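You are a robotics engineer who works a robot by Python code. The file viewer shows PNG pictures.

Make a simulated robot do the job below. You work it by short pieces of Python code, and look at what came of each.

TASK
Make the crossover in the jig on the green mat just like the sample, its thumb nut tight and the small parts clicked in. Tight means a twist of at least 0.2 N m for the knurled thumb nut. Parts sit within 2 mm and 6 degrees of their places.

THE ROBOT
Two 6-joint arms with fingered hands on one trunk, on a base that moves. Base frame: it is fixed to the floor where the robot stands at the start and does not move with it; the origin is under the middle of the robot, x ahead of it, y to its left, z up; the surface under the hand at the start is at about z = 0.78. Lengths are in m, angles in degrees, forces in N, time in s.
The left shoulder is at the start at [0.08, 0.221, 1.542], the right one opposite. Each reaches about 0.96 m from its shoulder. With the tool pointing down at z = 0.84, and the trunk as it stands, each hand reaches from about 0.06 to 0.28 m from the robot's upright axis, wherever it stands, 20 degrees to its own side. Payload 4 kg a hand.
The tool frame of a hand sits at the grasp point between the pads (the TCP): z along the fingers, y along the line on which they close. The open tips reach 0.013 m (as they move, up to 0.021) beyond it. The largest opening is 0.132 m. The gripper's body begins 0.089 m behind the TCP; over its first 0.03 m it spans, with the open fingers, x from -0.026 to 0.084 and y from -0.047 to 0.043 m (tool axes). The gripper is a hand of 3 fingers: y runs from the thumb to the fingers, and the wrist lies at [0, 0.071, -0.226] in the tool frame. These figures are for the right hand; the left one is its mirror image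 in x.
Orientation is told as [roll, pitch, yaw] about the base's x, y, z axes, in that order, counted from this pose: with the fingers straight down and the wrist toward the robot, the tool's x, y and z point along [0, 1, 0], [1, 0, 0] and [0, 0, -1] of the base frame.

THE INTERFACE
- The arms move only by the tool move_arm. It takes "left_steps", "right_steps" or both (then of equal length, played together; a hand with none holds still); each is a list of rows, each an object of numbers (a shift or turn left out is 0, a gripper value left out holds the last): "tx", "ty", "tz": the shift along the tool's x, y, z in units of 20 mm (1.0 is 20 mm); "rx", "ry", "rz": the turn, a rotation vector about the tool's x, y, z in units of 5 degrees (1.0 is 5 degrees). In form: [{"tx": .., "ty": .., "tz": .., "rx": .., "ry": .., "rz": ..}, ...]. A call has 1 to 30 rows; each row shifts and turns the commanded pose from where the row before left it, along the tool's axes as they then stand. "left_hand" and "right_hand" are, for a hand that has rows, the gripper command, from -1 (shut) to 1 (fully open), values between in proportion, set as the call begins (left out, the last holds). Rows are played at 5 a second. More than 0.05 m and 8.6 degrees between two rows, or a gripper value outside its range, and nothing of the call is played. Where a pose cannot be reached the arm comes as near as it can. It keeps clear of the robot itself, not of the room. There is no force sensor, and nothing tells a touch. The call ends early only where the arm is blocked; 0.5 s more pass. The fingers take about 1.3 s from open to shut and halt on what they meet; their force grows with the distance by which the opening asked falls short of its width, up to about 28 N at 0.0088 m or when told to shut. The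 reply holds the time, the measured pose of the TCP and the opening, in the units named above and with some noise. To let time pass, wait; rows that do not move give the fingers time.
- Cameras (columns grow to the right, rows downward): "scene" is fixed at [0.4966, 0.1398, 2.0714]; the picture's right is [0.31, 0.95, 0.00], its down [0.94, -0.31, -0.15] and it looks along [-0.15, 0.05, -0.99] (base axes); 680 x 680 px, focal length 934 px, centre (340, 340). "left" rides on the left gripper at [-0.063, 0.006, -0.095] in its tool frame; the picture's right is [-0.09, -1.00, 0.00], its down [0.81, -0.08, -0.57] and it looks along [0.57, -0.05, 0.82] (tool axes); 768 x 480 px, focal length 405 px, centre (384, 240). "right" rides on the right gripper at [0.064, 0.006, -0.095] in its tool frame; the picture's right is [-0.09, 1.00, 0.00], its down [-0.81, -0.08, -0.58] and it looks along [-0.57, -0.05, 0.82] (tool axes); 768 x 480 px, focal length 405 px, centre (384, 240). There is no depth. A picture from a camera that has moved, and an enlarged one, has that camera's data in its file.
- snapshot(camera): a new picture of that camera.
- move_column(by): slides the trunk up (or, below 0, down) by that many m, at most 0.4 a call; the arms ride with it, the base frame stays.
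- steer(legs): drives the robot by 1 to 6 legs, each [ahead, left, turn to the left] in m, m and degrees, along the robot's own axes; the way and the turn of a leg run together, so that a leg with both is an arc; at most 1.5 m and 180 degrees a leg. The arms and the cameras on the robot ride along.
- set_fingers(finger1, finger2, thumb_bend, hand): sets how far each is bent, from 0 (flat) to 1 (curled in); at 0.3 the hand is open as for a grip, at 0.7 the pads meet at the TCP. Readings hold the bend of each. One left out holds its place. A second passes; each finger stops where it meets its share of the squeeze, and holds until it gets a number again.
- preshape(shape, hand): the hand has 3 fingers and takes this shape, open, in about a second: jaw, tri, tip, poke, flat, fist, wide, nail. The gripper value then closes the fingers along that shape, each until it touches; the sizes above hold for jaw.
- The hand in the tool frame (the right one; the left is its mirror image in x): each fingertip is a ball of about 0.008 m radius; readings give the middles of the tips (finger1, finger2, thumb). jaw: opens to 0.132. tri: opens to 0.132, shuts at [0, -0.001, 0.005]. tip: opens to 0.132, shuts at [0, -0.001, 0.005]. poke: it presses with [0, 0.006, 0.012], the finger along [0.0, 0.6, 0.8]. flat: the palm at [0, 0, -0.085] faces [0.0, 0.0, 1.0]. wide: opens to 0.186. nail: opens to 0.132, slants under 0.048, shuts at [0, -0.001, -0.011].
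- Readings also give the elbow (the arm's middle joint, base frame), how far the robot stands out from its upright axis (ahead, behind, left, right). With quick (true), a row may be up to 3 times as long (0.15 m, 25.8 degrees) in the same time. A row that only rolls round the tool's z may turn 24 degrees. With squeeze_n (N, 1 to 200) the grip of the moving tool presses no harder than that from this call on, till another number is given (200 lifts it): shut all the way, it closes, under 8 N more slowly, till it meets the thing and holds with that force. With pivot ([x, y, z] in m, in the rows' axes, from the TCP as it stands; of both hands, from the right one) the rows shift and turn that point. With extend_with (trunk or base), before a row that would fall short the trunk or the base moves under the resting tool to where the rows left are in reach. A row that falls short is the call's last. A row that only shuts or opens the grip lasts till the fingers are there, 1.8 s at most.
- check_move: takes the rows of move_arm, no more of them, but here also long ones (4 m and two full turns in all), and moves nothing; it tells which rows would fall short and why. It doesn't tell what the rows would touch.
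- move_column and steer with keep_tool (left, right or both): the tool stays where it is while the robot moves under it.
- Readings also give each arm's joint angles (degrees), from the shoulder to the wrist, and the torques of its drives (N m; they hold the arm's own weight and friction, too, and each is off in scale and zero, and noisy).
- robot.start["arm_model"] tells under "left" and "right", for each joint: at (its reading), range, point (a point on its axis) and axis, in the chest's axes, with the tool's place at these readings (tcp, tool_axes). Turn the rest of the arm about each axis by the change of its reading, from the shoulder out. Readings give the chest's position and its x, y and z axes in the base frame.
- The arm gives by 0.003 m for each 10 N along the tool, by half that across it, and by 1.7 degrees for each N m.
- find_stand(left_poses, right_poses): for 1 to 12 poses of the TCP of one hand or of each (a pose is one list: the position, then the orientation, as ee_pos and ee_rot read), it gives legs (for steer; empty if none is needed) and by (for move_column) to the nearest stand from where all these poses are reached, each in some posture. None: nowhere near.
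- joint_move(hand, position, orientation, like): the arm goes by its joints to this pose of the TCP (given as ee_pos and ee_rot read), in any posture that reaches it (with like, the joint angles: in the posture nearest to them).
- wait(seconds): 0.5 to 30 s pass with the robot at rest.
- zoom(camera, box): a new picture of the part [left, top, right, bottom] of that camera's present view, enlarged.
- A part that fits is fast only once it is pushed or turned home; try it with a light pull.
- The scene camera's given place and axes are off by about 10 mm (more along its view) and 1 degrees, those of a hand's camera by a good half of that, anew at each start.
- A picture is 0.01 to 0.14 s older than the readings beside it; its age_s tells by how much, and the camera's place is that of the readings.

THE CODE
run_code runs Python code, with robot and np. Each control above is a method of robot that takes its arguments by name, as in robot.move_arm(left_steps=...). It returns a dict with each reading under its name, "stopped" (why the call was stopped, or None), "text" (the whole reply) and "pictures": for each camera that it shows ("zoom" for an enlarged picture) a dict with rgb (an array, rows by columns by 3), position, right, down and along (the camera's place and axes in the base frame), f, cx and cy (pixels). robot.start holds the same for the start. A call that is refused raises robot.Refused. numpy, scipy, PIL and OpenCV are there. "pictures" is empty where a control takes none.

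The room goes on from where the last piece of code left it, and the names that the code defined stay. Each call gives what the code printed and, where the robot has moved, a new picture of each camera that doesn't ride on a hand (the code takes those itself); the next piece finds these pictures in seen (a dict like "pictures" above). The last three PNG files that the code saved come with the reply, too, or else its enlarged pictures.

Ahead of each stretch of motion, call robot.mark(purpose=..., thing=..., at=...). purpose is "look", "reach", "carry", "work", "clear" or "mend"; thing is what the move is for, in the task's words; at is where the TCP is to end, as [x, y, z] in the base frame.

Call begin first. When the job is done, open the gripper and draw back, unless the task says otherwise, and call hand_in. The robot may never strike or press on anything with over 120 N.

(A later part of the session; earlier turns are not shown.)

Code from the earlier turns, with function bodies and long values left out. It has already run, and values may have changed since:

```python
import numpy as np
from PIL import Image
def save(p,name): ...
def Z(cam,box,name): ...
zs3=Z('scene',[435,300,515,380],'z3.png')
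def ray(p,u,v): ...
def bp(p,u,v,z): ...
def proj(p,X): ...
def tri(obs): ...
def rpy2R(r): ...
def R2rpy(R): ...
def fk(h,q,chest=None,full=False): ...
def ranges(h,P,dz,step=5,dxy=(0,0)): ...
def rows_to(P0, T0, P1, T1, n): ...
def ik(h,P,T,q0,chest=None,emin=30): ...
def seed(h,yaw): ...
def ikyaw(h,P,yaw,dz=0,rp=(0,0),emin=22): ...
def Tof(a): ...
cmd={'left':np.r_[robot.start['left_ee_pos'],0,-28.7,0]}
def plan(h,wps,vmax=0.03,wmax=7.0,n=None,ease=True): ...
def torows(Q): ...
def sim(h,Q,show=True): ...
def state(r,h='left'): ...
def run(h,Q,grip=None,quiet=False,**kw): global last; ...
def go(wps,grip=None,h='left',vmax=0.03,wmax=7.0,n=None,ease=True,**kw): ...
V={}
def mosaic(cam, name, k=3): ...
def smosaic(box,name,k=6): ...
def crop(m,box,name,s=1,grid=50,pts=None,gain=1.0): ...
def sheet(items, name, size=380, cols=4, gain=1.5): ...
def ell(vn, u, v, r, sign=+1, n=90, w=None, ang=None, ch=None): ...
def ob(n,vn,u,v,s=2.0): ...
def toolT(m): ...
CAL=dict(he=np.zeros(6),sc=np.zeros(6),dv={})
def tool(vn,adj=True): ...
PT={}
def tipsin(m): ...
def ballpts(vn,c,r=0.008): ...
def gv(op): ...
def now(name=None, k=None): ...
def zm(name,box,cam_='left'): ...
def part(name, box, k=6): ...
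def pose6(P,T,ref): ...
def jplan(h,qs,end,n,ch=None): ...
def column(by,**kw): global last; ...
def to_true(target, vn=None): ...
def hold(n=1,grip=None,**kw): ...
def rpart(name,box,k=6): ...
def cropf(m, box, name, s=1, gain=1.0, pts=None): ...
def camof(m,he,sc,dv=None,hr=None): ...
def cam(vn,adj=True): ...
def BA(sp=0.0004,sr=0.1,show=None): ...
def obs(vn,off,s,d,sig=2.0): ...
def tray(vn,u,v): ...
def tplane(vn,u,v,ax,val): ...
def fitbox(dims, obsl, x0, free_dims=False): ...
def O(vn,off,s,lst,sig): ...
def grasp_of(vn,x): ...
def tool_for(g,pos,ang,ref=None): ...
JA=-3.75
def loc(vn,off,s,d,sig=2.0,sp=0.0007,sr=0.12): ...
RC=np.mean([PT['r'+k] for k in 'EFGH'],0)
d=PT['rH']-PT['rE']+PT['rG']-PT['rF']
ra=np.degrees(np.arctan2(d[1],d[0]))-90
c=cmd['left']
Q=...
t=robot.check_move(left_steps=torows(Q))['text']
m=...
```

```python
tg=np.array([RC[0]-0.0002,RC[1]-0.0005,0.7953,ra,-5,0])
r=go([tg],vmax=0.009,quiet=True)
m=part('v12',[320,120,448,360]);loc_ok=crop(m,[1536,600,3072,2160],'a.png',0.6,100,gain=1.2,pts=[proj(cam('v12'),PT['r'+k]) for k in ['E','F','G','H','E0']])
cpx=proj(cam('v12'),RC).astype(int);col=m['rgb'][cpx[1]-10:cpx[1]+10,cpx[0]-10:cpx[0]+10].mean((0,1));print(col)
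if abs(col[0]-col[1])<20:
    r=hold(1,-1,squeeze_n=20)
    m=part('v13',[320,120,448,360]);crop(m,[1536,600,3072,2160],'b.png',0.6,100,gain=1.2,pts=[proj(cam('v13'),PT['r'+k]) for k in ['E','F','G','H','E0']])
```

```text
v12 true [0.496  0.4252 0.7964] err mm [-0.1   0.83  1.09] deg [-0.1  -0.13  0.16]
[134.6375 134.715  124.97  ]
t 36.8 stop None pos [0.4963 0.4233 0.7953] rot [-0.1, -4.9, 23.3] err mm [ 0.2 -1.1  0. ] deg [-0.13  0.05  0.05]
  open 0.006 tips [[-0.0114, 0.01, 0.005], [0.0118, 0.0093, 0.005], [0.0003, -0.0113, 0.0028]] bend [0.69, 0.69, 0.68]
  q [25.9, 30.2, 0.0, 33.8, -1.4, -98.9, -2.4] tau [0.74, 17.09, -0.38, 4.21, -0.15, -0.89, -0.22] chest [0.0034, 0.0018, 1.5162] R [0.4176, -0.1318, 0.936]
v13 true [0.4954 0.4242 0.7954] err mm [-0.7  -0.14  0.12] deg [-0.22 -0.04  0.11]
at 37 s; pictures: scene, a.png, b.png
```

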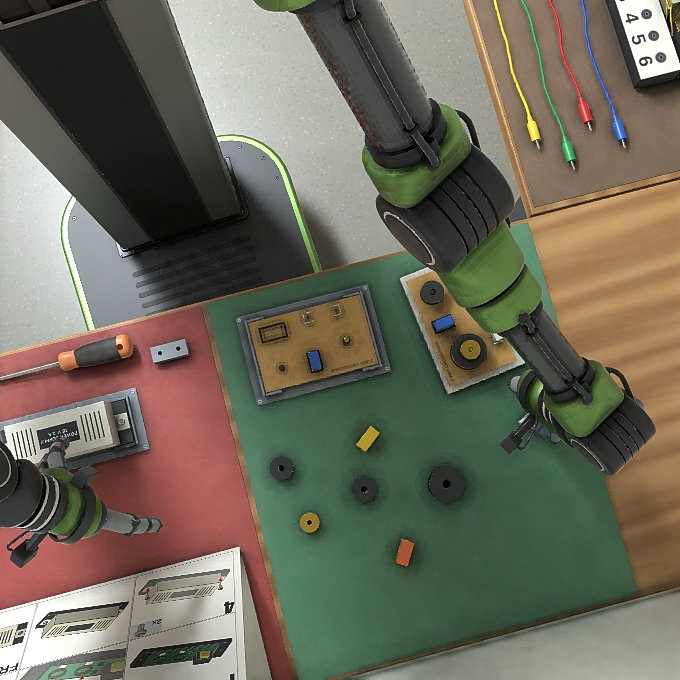

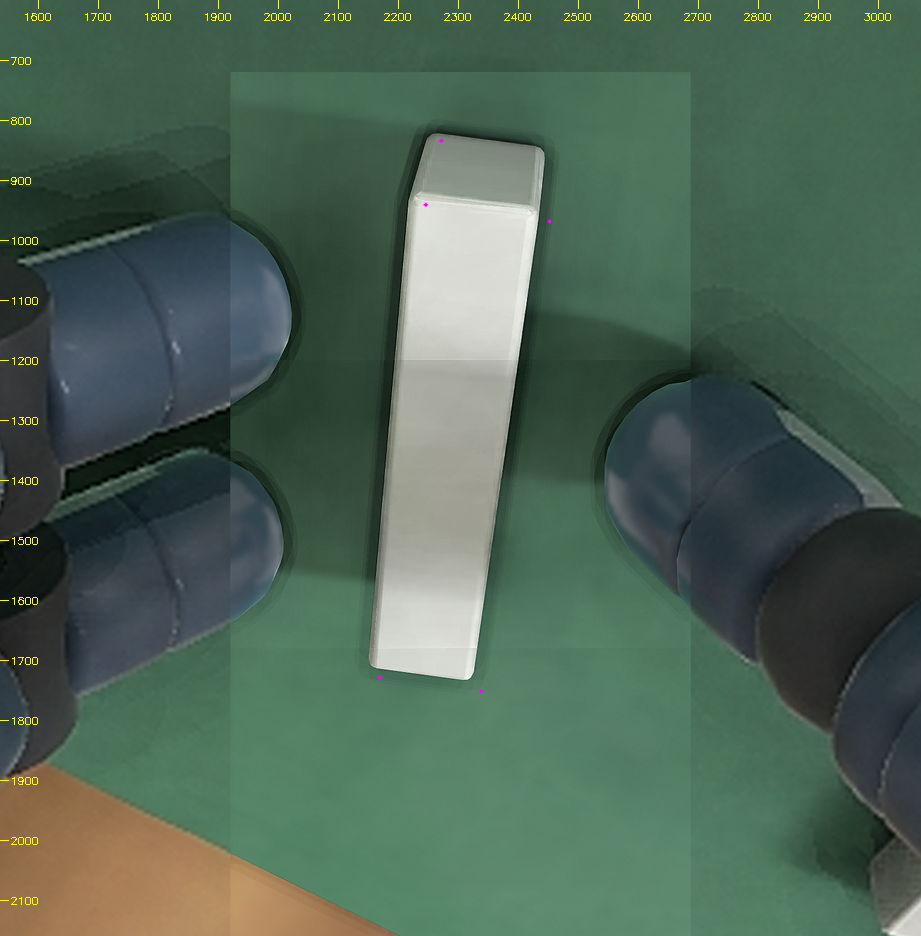

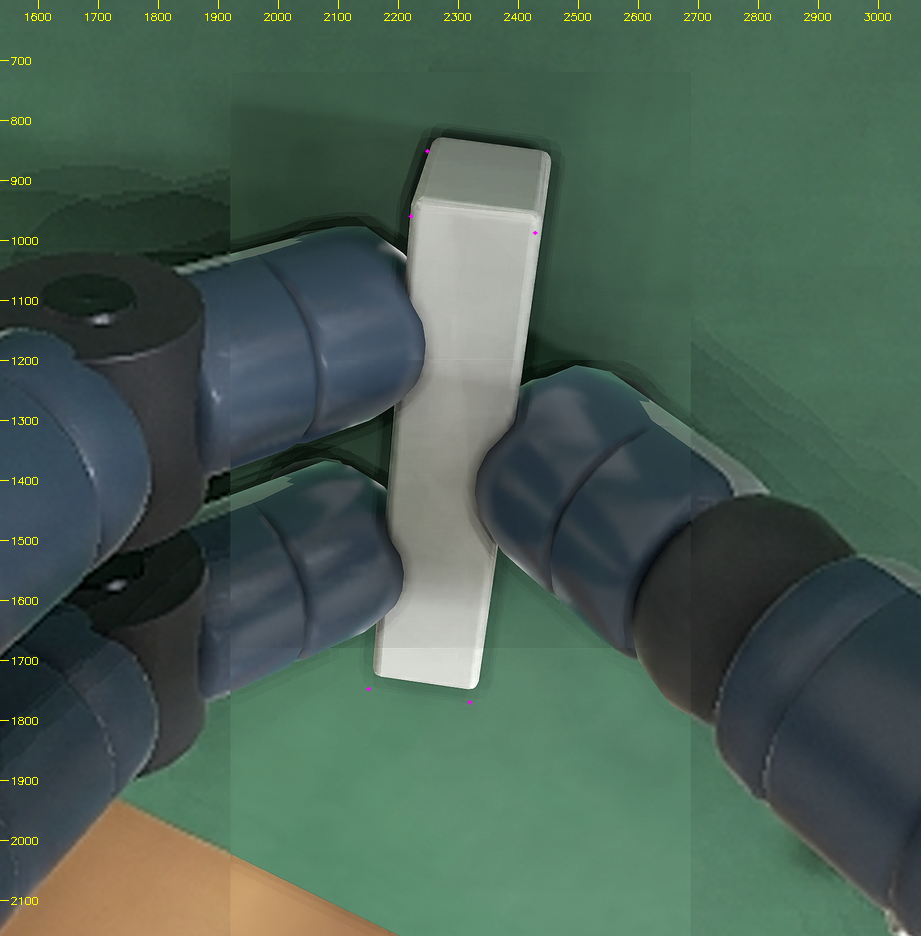

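```python
HR=np.mean([PT['hr'+k] for k in ['PM','MM','MP','PP']],0)+[0,0.0003,0];print(HR)
robot.mark(purpose='carry',thing='resistor',at=[HR[0],HR[1],0.808])
r=column(0.055)
Q=plan('left',[[0.45,0.37,0.862,18,-9,0],[0.32,0.24,0.86,2,-9,0],[HR[0]+0.001,HR[1]+0.002,0.843,JA,-6,0],[HR[0],HR[1],0.818,JA,-5,0]],vmax=0.026)
o=sim('left',Q);t=robot.check_move(left_steps=torows(Q))['text'];print(t)
if 'every row' in t:
    r=run('left',Q)
    m=mosaic('left','v14',6);now();crop(m,[1700,500,2900,1900],'a.png',0.9,100,gain=1.2,pts=[proj(cam('v14'),PT['hr'+k]) for k in ['PM','MM','MP','PP']])
    Image.fromarray(m['rgb']).resize((1536,960),Image.LANCZOS).save('b.png')
    c0=proj(camof(dict(robot.snapshot(camera='right')['pictures']['right'],cam='right'),None,None,None,CAL['hr']),HR+[0,0,0.005]);print(c0)
    bx=[int(c0[0])-80,int(c0[1])-50];m=rpart('r8',[bx[0],bx[1],bx[0]+128,bx[1]+160]);crop(m,[bx[0]*6,bx[1]*6,bx[0]*6+768,bx[1]*6+600],'c.png',1.6,100,gain=1.4);print(np.array(bx)*6)
```

```text
[0.2744 0.1911 0.797 ]
t 38.1 stop None pos [0.4963 0.4234 0.8519] rot [-0.1, -4.9, 23.3] err mm [ 0.2 -1.   1.6] deg [-0.13  0.05  0.05]
  open 0.0062 tips [[-0.0114, 0.01, 0.005], [0.0118, 0.0093, 0.005], [0.0003, -0.0113, 0.0028]] bend [0.69, 0.69, 0.68]
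  q [25.9, 29.9, 0.0, 34.5, -1.4, -99.3, -2.5] tau [0.81, 16.51, -0.15, 4.24, -0.17, -0.78, -0.24] chest [0.0031, 0.0011, 1.571] R [0.4164, -0.1318, 0.9907]
[-0.825, 0.015]
n 15 qmin [  -8.  -18.   31.   -2. -110.   -5.    0.] qmax [ 25.7  31.5  93.8   2.4 -97.6   3.9   0. ] maxstep 13.3
every row is in reach
left fingertips at the last pose, as now bent (base frame): [[0.284, 0.178, 0.815], [0.285, 0.202, 0.815], [0.263, 0.192, 0.815]]
t 42.0 stop None pos [0.2756 0.1882 0.8198] rot [0.2, -4.9, -3.9] err mm [ 1.2 -2.9  1.8] deg [ 0.21  0.09 -0.13]
  open 0.0061 tips [[-0.0114, 0.01, 0.005], [0.0118, 0.0093, 0.005], [0.0003, -0.0113, 0.0028]] bend [0.69, 0.69, 0.68]
  q [-8.3, -15.3, 0.0, 86.0, 2.6, -105.7, 4.3] tau [0.89, 2.36, -0.24, 4.06, -0.2, -0.61, -0.18] chest [0.0017, -0.0016, 1.5721] R [0.4164, -0.131, 0.9918]
true [0.2754 0.1894 0.8196] err mm [ 1.   -1.77  1.61] deg [ 0.16  0.18 -0.13]
[352.7279 330.4228]
[1632 1680]
at 42 s; pictures: scene, a.png, b.png, c.png
```

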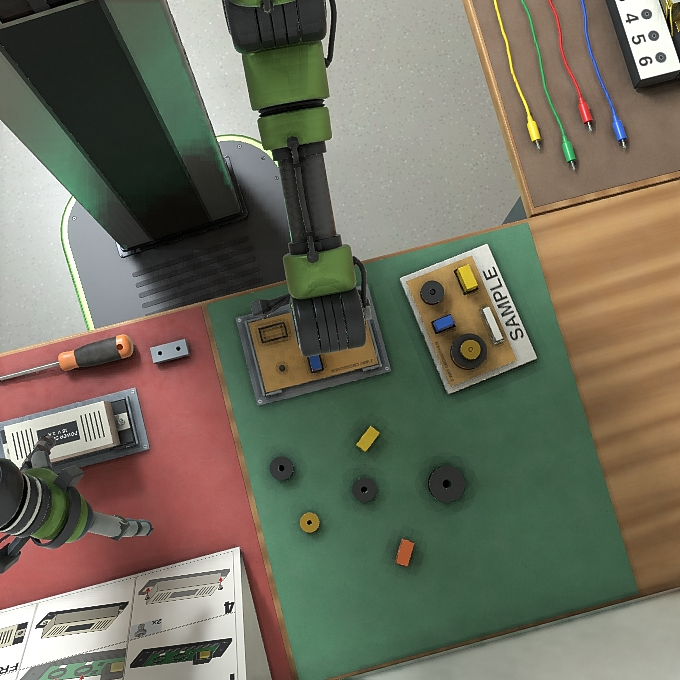

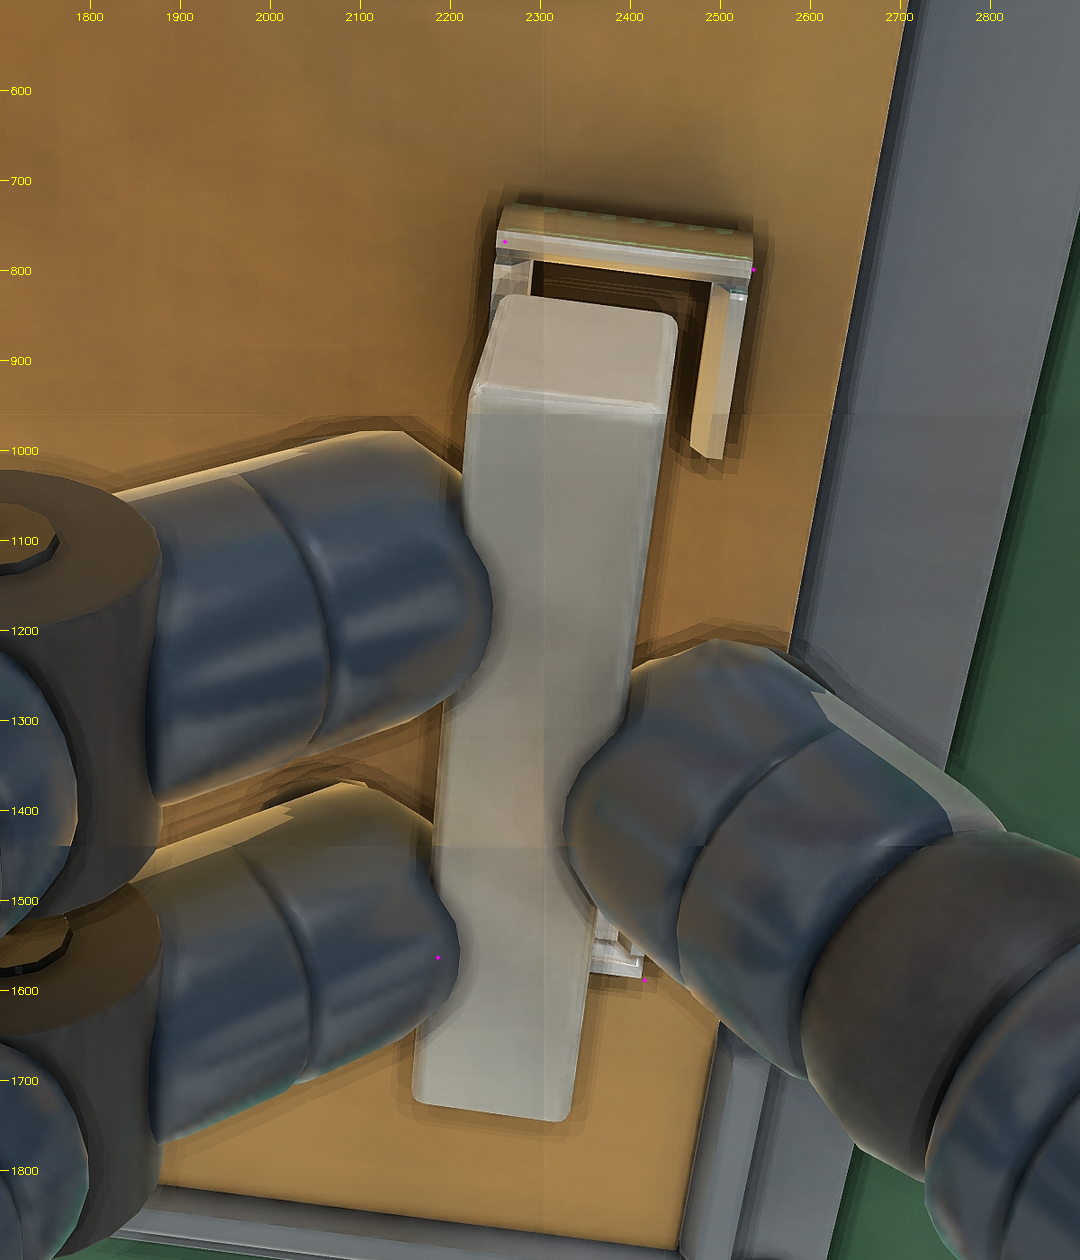

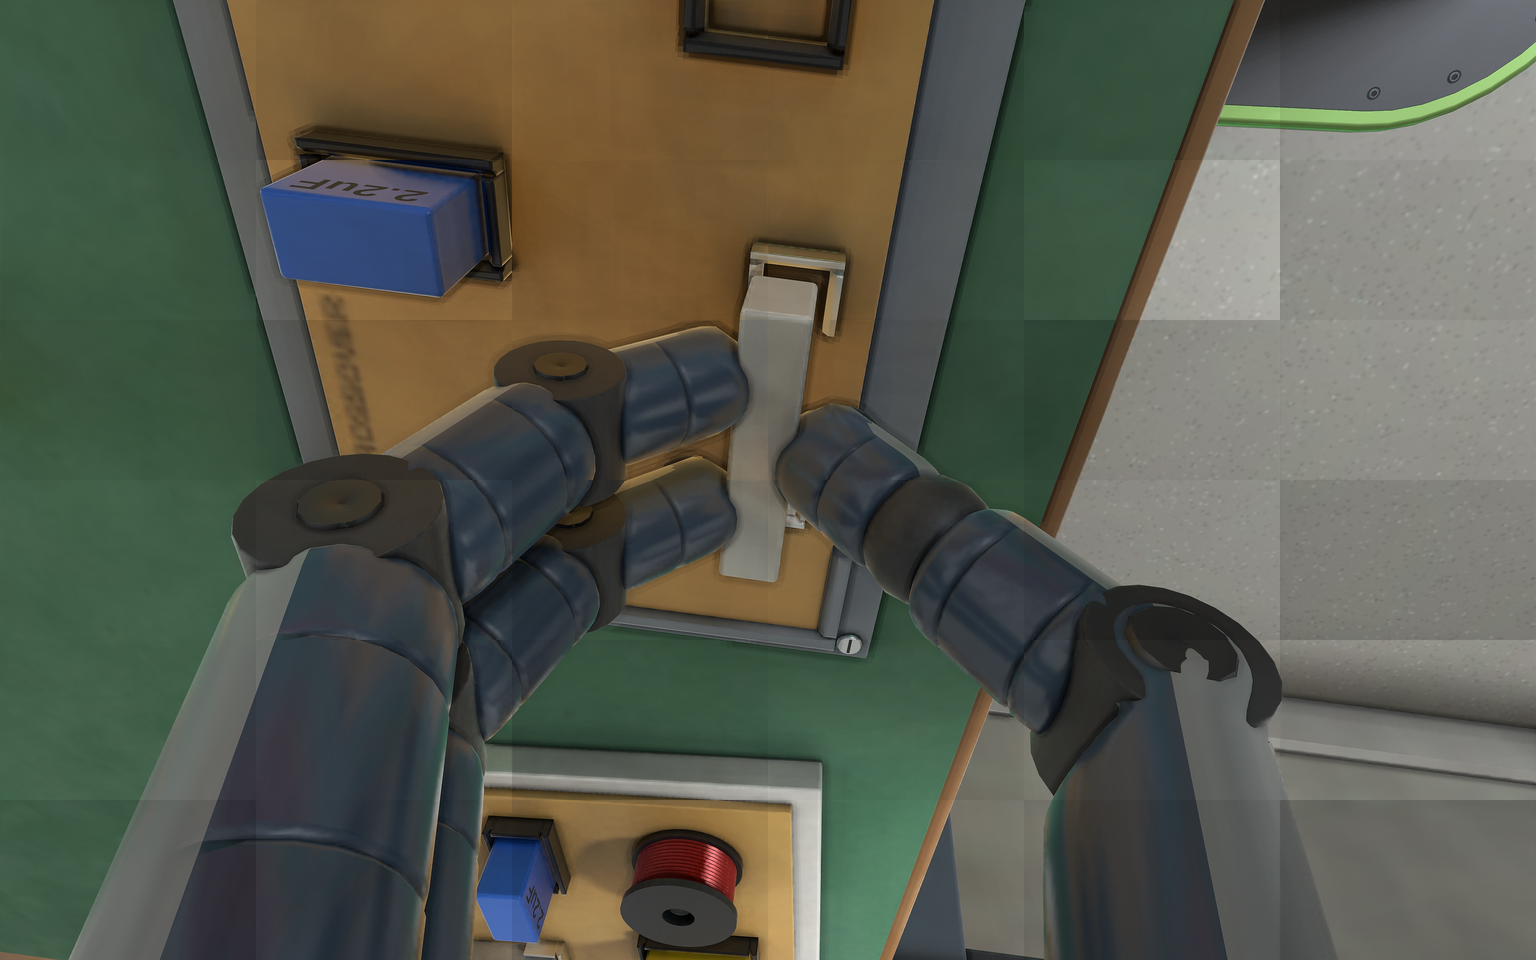

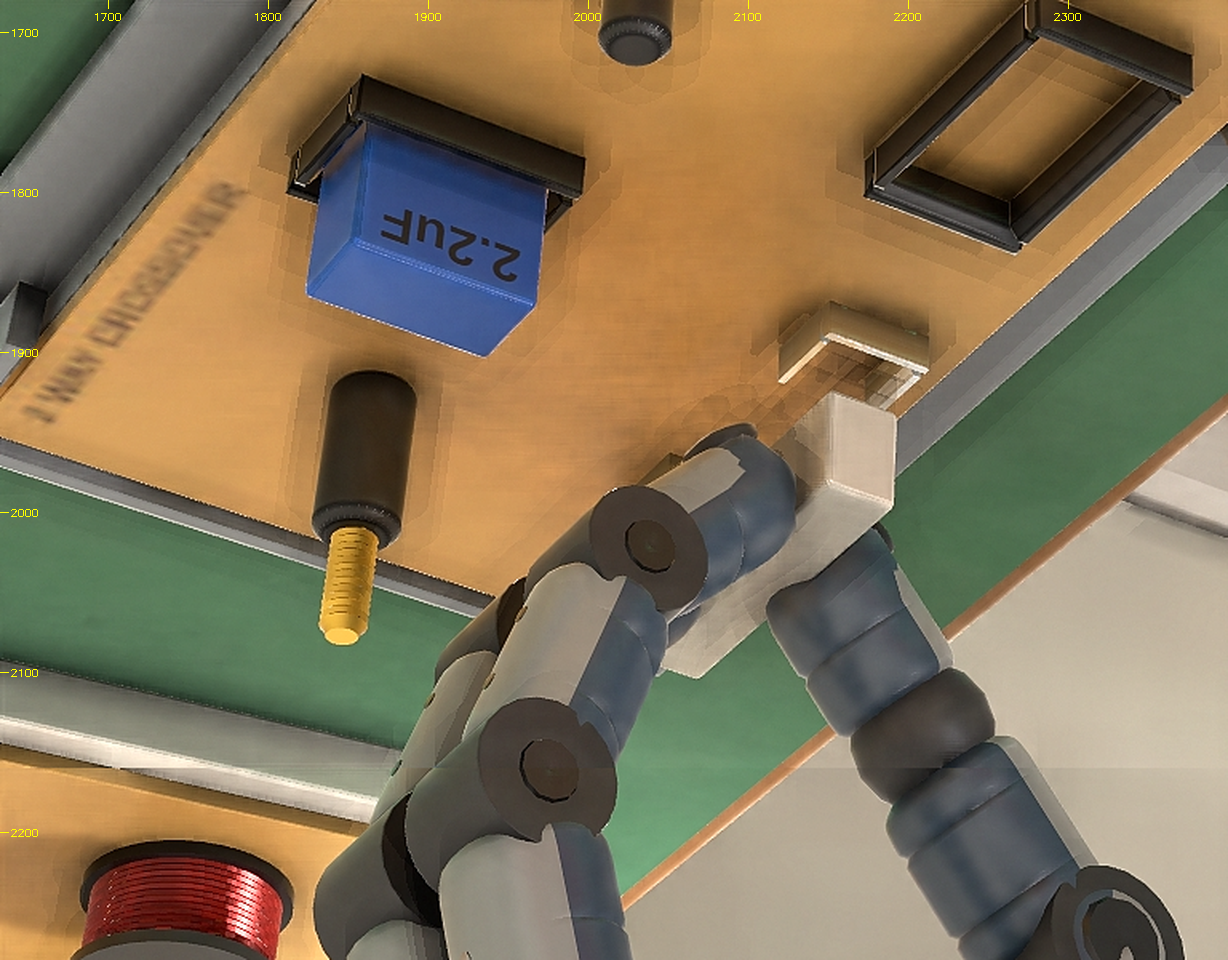

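```python
loc('v14',(1700,500),.9,dict(hrPM=(496,234),hrMM=(752,266),hrMP=(641,978),hyMP=((843*3-1700)*.9,(70*3-500)*.9),hyPP=((685*3-1700)*.9,(53*3-500)*.9)),3)
loc('r8',(1632,1680),1.6,dict(hrPM=(829,338),hrMM=(929,371),stud=(342,636),peg=(635,49),hyMP=(1017,253),hyPP=(864,196),hbPP=(287,193),hbMM=(583,196)),1.5)
ol=O('v14',(1700,500),.9,[((-1,-1,-1),(502,293)),((-1,1,-1),(679,316)),((-1,-1,1),(470,390)),((-1,1,1),(662,411)),((1,1,1),(569,1123)),((1,-1,1),(410,1101))],3)+O('r8',(1632,1680),1.6,[((-1,-1,-1),(833,390)),((-1,1,-1),(897,413)),((-1,-1,1),(828,484)),((-1,1,1),(893,507)),((1,1,1),(697,680))],1.5)
xr=fitbox([0.0476,0.0097,0.0137],ol,[0.275,0.19,0.812,0,0,86],True)
HR=np.mean([PT['hr'+k] for k in ['PM','MM','MP','PP']],0);print(HR,tool('v14')[0],cmd['left'])
d=PT['hrPP']-PT['hrPM']+PT['hrMP']-PT['hrMM'];print(np.degrees(np.arctan2(d[1],d[0])))
print(tplane('v14',1700+534/.9,500+260/.9,2,0.02), bp(cam('v14'),1700+534/.9,500+260/.9,0.7955),bp(cam('v14'),1700+712/.9,500+283/.9,0.7955))
gr=grasp_of('v14',xr);print(tool_for(gr,[HR[0],HR[1],0.8052],90+JA))
```

```text
v14 dv [-0.24  0.23  0.11] [-0.03 -0.01  0.09] res [ 2.3  1.1 -0.5 -0.3  0.  -0.4 -0.1 -0.4 -1.4  0.1]
r8 dv [ 0.06 -0.2   0.07] [-0.04  0.02  0.05] res [ 0.9 -1.2  0.4  0.  -0.2 -0.4 -0.8 -0.5  0.7  0.6  0.   0.8 -0.2  0.  -0.6  0.6]
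box [ 0.276   0.1888  0.8111  1.1611 -0.2887 86.402  -0.     -0.     -0.0002] res [ 0.  -0.2 -0.8 -0.2 -0.1 -0.4  0.2  1.2 -1.2  0.3  0.7  0.3 -0.2 -0.7  1.   0.3 -0.4 -0.7  1.   0.2  1.3 -0.3 -0.1 -0.  -0.6]
[0.2744 0.1908 0.797 ] [0.2752 0.1896 0.8197] [ 0.2744  0.1911  0.818  -3.75   -5.      0.    ]
86.21231415206027
[-0.025   0.0025  0.02  ] [0.2781 0.166  0.7955] [0.2676 0.1668 0.7955]
[ 0.2735  0.1917  0.8138 -3.9228 -5.9809 -0.1624]
at 42 s; pictures: none, as the robot has not moved
```

```python
tg=to_true(tool_for(gr,[HR[0]+0.0001,HR[1],0.8052],90+JA),'v14');print(tg)
r=go([tg],n=2,ease=False)
m=part('v15',[320,110,448,350]);crop(m,[1900,660,2700,1860],'a.png',0.9,100,gain=1.2,pts=[proj(cam('v15'),PT['hr'+k]) for k in ['PM','MM','MP','PP']])
m=rpart('r9',[bx[0],bx[1],bx[0]+128,bx[1]+160]);crop(m,[bx[0]*6,bx[1]*6,bx[0]*6+768,bx[1]*6+600],'c.png',1.6,100,gain=1.4)
```

```text
[ 0.2729  0.1932  0.812  -3.8779 -6.162  -0.2862]
t 42.9 stop None pos [0.2739 0.1918 0.8141] rot [-0.3, -6.0, -3.8] err mm [ 1.  -1.4  2.1] deg [-0.    0.16  0.08]
  open 0.0061 tips [[-0.0114, 0.01, 0.005], [0.0118, 0.0093, 0.005], [0.0003, -0.0113, 0.0028]] bend [0.69, 0.69, 0.68]
  q [-7.5, -16.0, 0.0, 85.5, 2.2, -103.4, 3.2] tau [1.01, 2.02, -0.16, 4.53, -0.17, -0.62, -0.24] chest [0.0015, -0.0016, 1.5721] R [0.4163, -0.131, 0.9919]
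v15 true [0.2728 0.1929 0.813 ] err mm [-0.07 -0.35  1.01] deg [-0.14  0.11 -0.02]
at 43 s; pictures: scene, a.png, c.png
```

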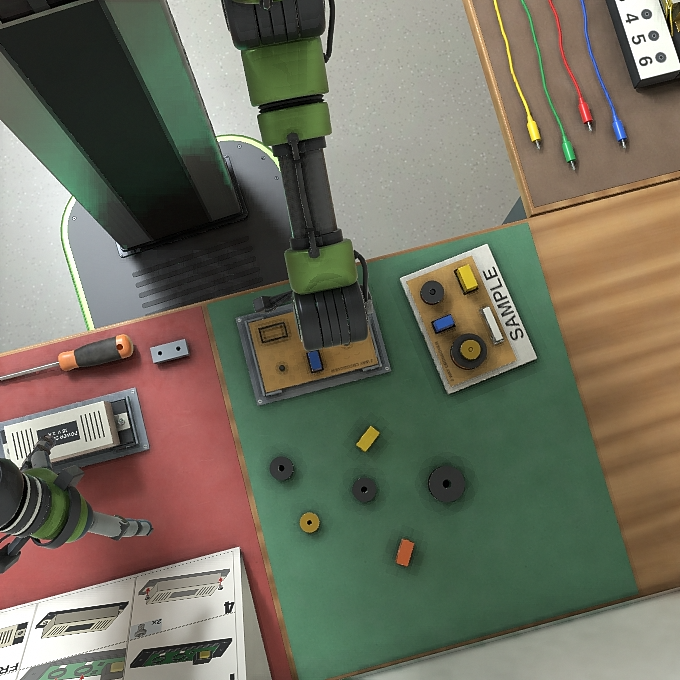

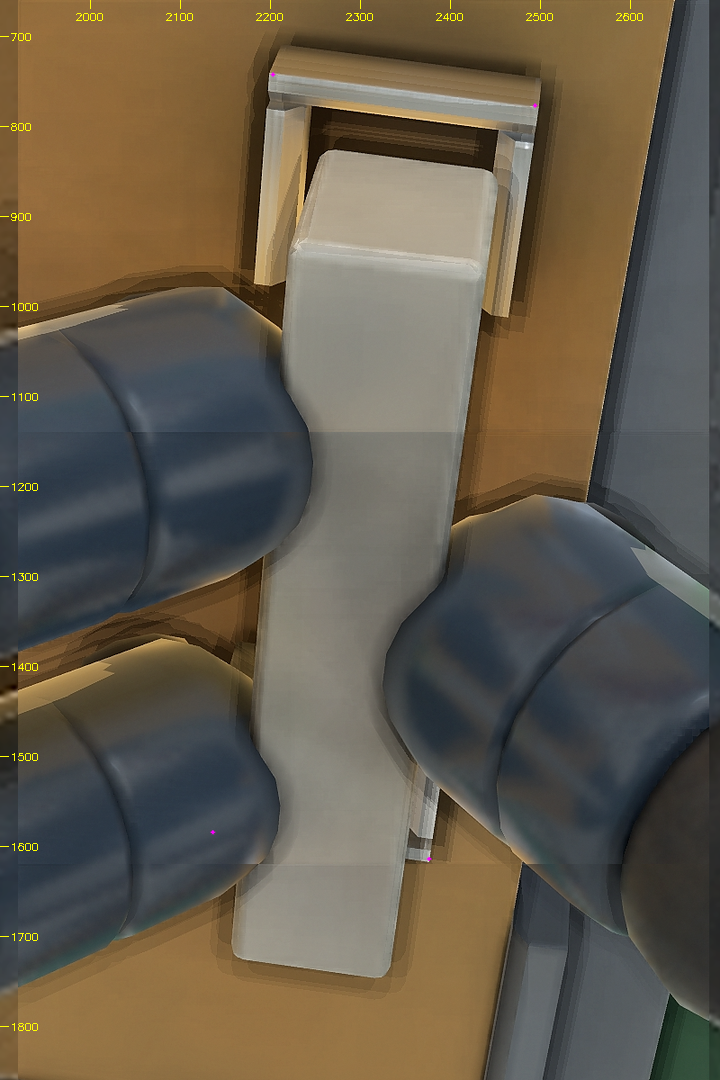

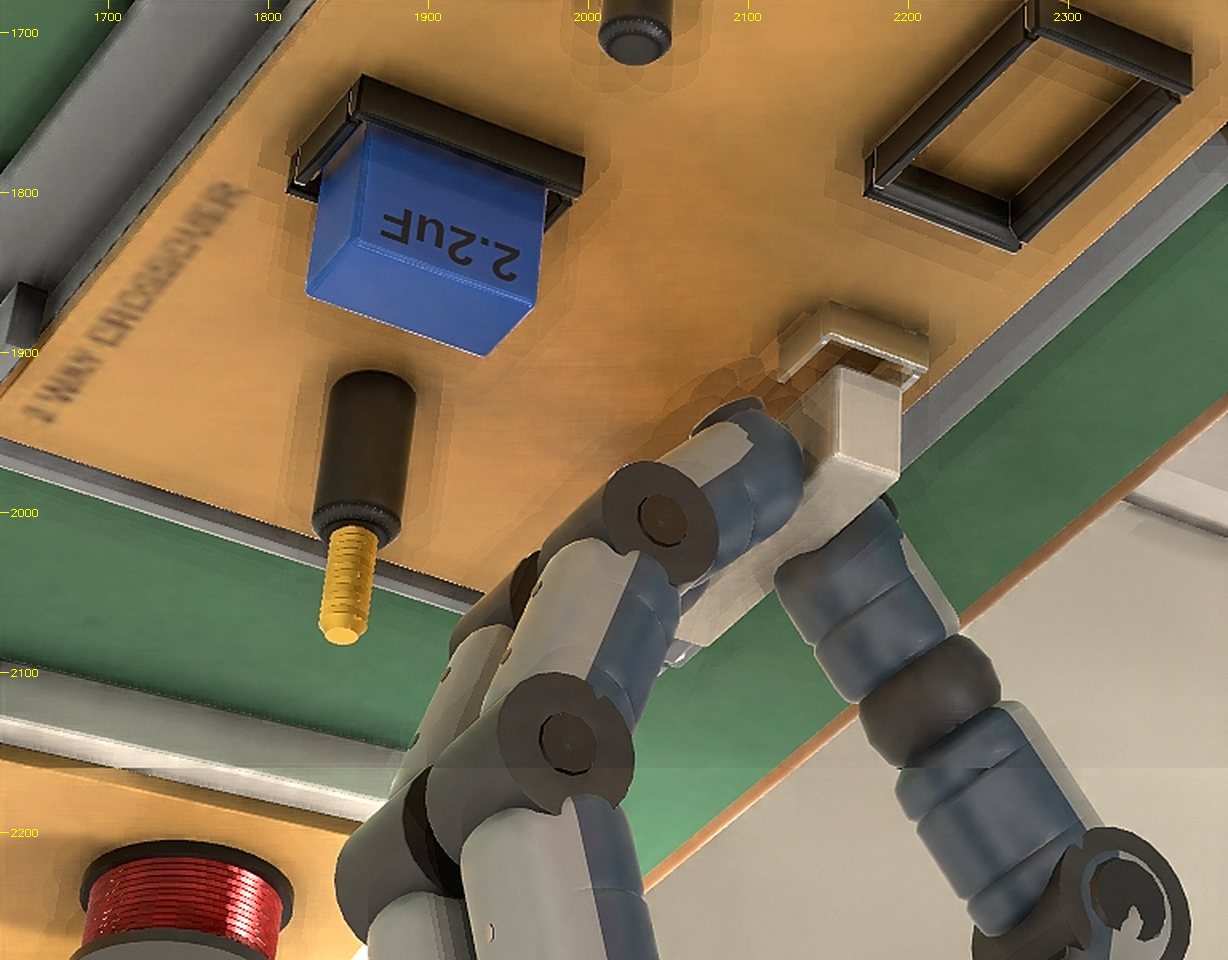

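```python
loc('v15',(1900,660),.9,dict(hrPM=(270,78),hrMM=(539,108),hrMP=(428,862)),3)
loc('r9',(1632,1680),1.6,dict(hrPM=(829,338),hrMM=(929,371),stud=(342,636),peg=(635,49),hyMP=(1017,253),hyPP=(864,196),hbPP=(287,193),hbMM=(583,196)),1.5)
ol=O('v15',(1900,660),.9,[((-1,-1,-1),(322,149)),((-1,1,-1),(499,172)),((-1,-1,1),(290,246)),((-1,1,1),(482,267)),((1,1,1),(389,979)),((1,-1,1),(230,957))],3)+O('r9',(1632,1680),1.6,[((-1,-1,-1),(840,364)),((-1,1,-1),(903,386)),((-1,-1,1),(835,455)),((-1,1,1),(900,477)),((1,1,1),(706,648))],1.5)
xr=fitbox([0.0476,0.0097,0.0137],ol,[0.275,0.19,0.805,0,0,86],True);print(HR,tool('v15')[0],cmd['left'])
# sample resistor's top over its clip
for nm,a,c_ in [('rtop1',(440,548),(523,352)),('rtop2',(378,559),(578,330)),('clip1',(460,490),(503,373)),('clip2',(367,500),(588,341))]:
    V['zs3']=dict(zs3,cam='scene');print(nm,tri([(cam('v1'),1900+a[0],1650+a[1]),(cam('zs3'),*c_)]))
```

```text
v15 dv [ 0.03 -0.04 -0.33] [0.01 0.   0.02] res [ 1.  -0.3 -1.3  0.1  0.3  0.1]
r9 dv [ 0.09 -0.21  0.05] [-0.05  0.01  0.05] res [ 0.9 -1.2  0.4  0.  -0.2 -0.4 -0.9 -0.5  0.7  0.6  0.   0.8 -0.2 -0.  -0.6  0.6]
box [ 0.2737  0.1918  0.8045  0.1312  0.2258 86.3076 -0.0001 -0.     -0.0003] res [ 0.1 -0.2 -0.5 -0.1 -0.2 -0.7  0.1  1.1 -1.1  0.5  0.7  0.4 -0.5 -0.8  0.6  0.  -0.1 -0.3  0.8  0.5  1.3 -0.9 -0.4 -0.  -0.9]
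[0.2744 0.1908 0.797 ] [0.2728 0.1928 0.8127] [ 0.2729  0.1932  0.812  -3.8779 -6.162  -0.2862]
rtop1 (array([0.3878, 0.4055, 0.8071]), [array([-3. , -0.4]), array([-2.6, -0.3])])
rtop2 (array([0.3873, 0.415 , 0.808 ]), [array([-2.7, -0.4]), array([-2.3, -0.3])])
clip1 (array([0.3895, 0.4035, 0.7985]), [array([0.6, 0.1]), array([0.5, 0.1])])
clip2 (array([0.3889, 0.4183, 0.7986]), [array([0.6, 0.1]), array([0.5, 0.1])])
at 43 s; pictures: none, as the robot has not moved
```

```python
robot.mark(purpose='work',thing='resistor',at=[0.2735,0.192,0.807])
c=cmd['left'].copy();c[0]+=0.0005;c[1]-=0.0008
Q=[cmd['left'].copy()]+[np.r_[c[:2],z,c[3:]] for z in [0.8112,0.809,0.8065,0.8035,0.8005]]
r=run('left',Q)
m=part('v16',[320,110,448,350]);crop(m,[1900,660,2700,1860],'a.png',0.9,100,gain=1.2,pts=[proj(cam('v16'),PT['hr'+k]) for k in ['PM','MM','MP','PP']])
m=rpart('r10',[bx[0],bx[1],bx[0]+128,bx[1]+160]);crop(m,[bx[0]*6,bx[1]*6,bx[0]*6+768,bx[1]*6+600],'c.png',1.6,100,gain=1.4)
```

```text
t 44.4 stop None pos [0.2727 0.191  0.8068] rot [-0.3, -6.1, -3.8] err mm [-0.7 -1.4  6.3] deg [-0.01  0.06  0.08]
  open 0.0067 tips [[-0.0119, 0.011, 0.0053], [0.0118, 0.0093, 0.005], [0.0, -0.0108, 0.0033]] bend [0.69, 0.69, 0.68]
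  q [-7.5, -15.3, 0.0, 83.7, 2.3, -102.2, 3.2] tau [0.79, -0.11, -0.2, 1.18, -0.23, 0.37, -0.14] chest [0.0005, -0.0011, 1.5725] R [0.4158, -0.1339, 0.9917]
v16 true [0.2726 0.1916 0.8063] err mm [-0.73 -0.8   5.75] deg [-0.04  0.06  0.01]
at 44 s; pictures: scene, a.png, c.png
```

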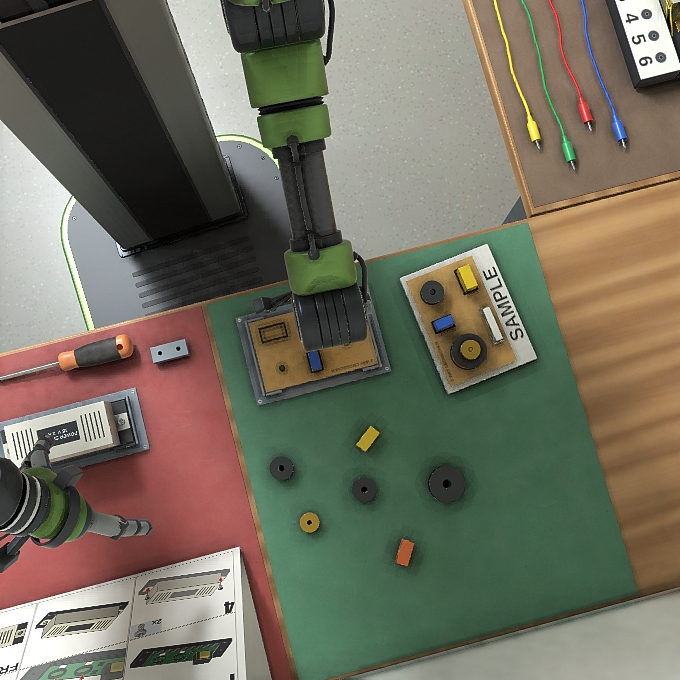

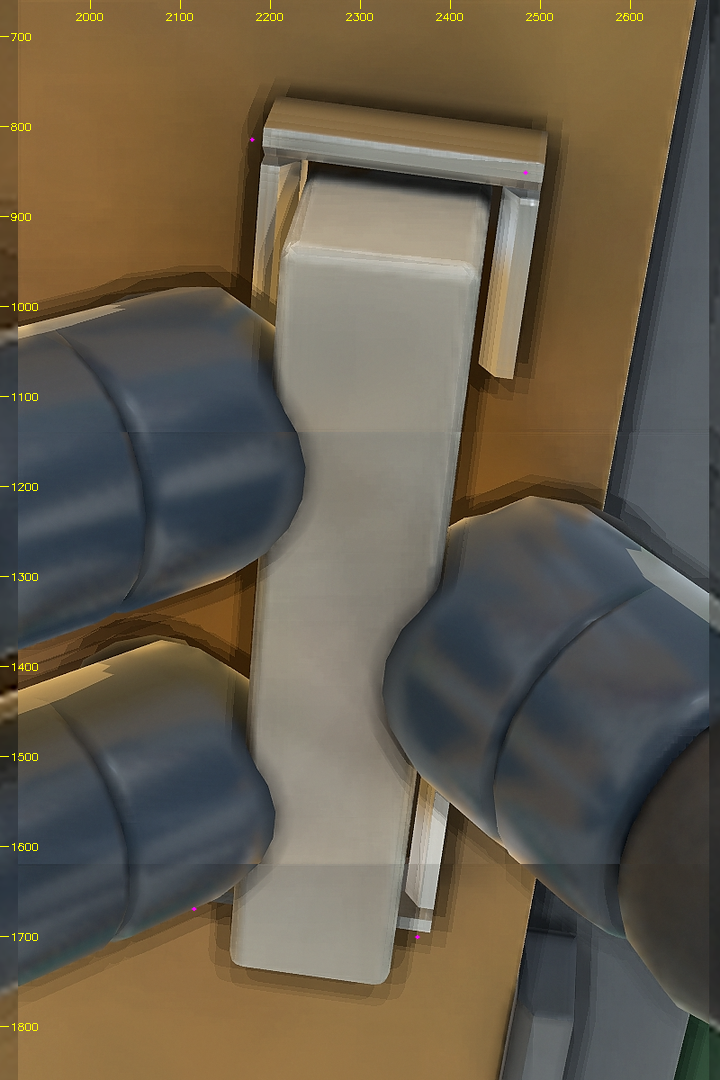

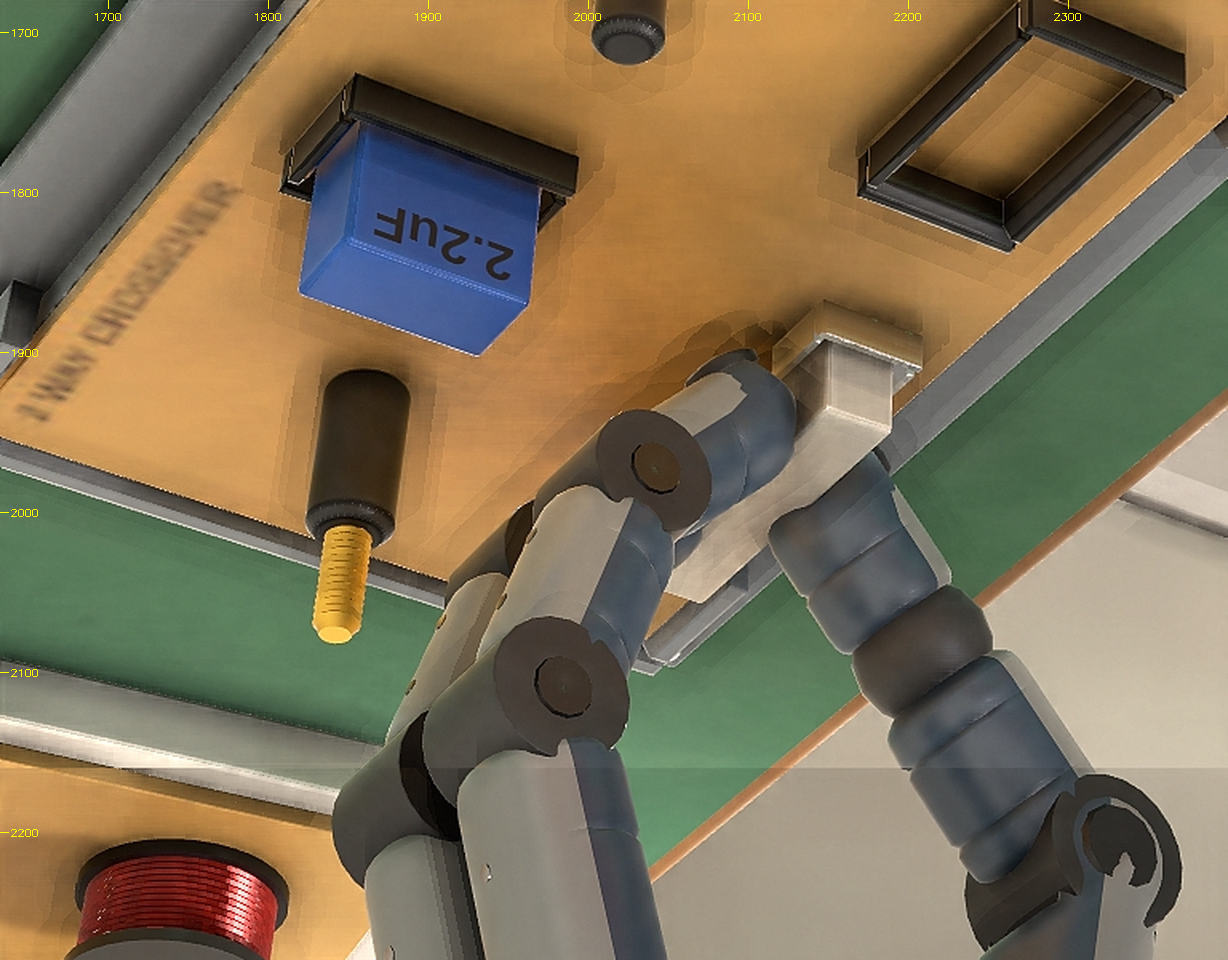

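```python
loc('v16',(1900,660),.9,dict(hrPM=(264,131),hrMM=(545,164),hrMP=(431,932)),3)
loc('r10',(1632,1680),1.6,dict(hrPM=(822,336),hrMM=(922,369),stud=(335,634),peg=(628,47),hyMP=(1010,251),hyPP=(857,194),hbPP=(280,191),hbMM=(576,194)),1.5)
ol=O('v16',(1900,660),.9,[((-1,-1,1),(283,250)),((-1,1,1),(477,271)),((1,1,1),(389,986)),((1,-1,1),(229,964))],3)+O('r10',(1632,1680),1.6,[((-1,-1,1),(826,407)),((-1,1,1),(891,429)),((1,1,1),(698,604))],1.5)
xr=fitbox([0.0475,0.0097,0.0134],ol,[0.275,0.19,0.80,0,0,86],False);print('top over clip',xr[2]+0.0067-HR[2])
c=cmd['left'].copy();c[2]=0.8088
r=run('left',[cmd['left'].copy(),np.r_[c[:2],0.8055,c[3:]],c,c])
m=rpart('r11',[bx[0],bx[1],bx[0]+128,bx[1]+160]);crop(m,[bx[0]*6,bx[1]*6,bx[0]*6+768,bx[1]*6+600],'c.png',1.6,100,gain=1.4)
m=part('v17',[320,110,448,350]);crop(m,[1900,660,2700,1860],'a.png',0.9,100,gain=1.2)
```

```text
v16 dv [ 0.81  0.56 -0.1 ] [ 0.01  0.   -0.01] res [ 1.2 -0.  -1.2 -0.  -0.3  0.2]
r10 dv [ 0.08 -0.31 -0.  ] [-0.06  0.02  0.05] res [ 0.9 -1.1  0.3  0.1 -0.3 -0.3 -0.8 -0.7  0.6  0.6  0.   0.7 -0.1 -0.  -0.6  0.6]
box [ 0.2745  0.1912  0.7985 -0.4543 -0.0047 86.6388] res [-0.1 -0.5 -0.   0.6 -1.3  0.2  0.5  0.7 -0.3 -0.3  0.5  0.2  1.9 -1.3]
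top over clip 0.008171997301349765
t 45.2 stop None pos [0.2735 0.1899 0.8092] rot [-0.4, -6.0, -3.9] err mm [ 0.1 -2.5  0.4] deg [-0.1   0.17 -0.03]
  open 0.006 tips [[-0.0117, 0.01, 0.0046], [0.0118, 0.0093, 0.005], [-0.0002, -0.0113, 0.0034]] bend [0.69, 0.69, 0.68]
  q [-7.3, -15.6, 0.0, 84.5, 2.3, -102.7, 3.0] tau [1.08, 1.74, -0.46, 4.75, -0.94, -0.98, 0.12] chest [0.0029, -0.0001, 1.5711] R [0.4169, -0.133, 0.9924]
v17 true [0.2735 0.1927 0.8092] err mm [0.08 0.33 0.35] deg [-0.21  0.2  -0.03]
at 45 s; pictures: scene, c.png, a.png
```

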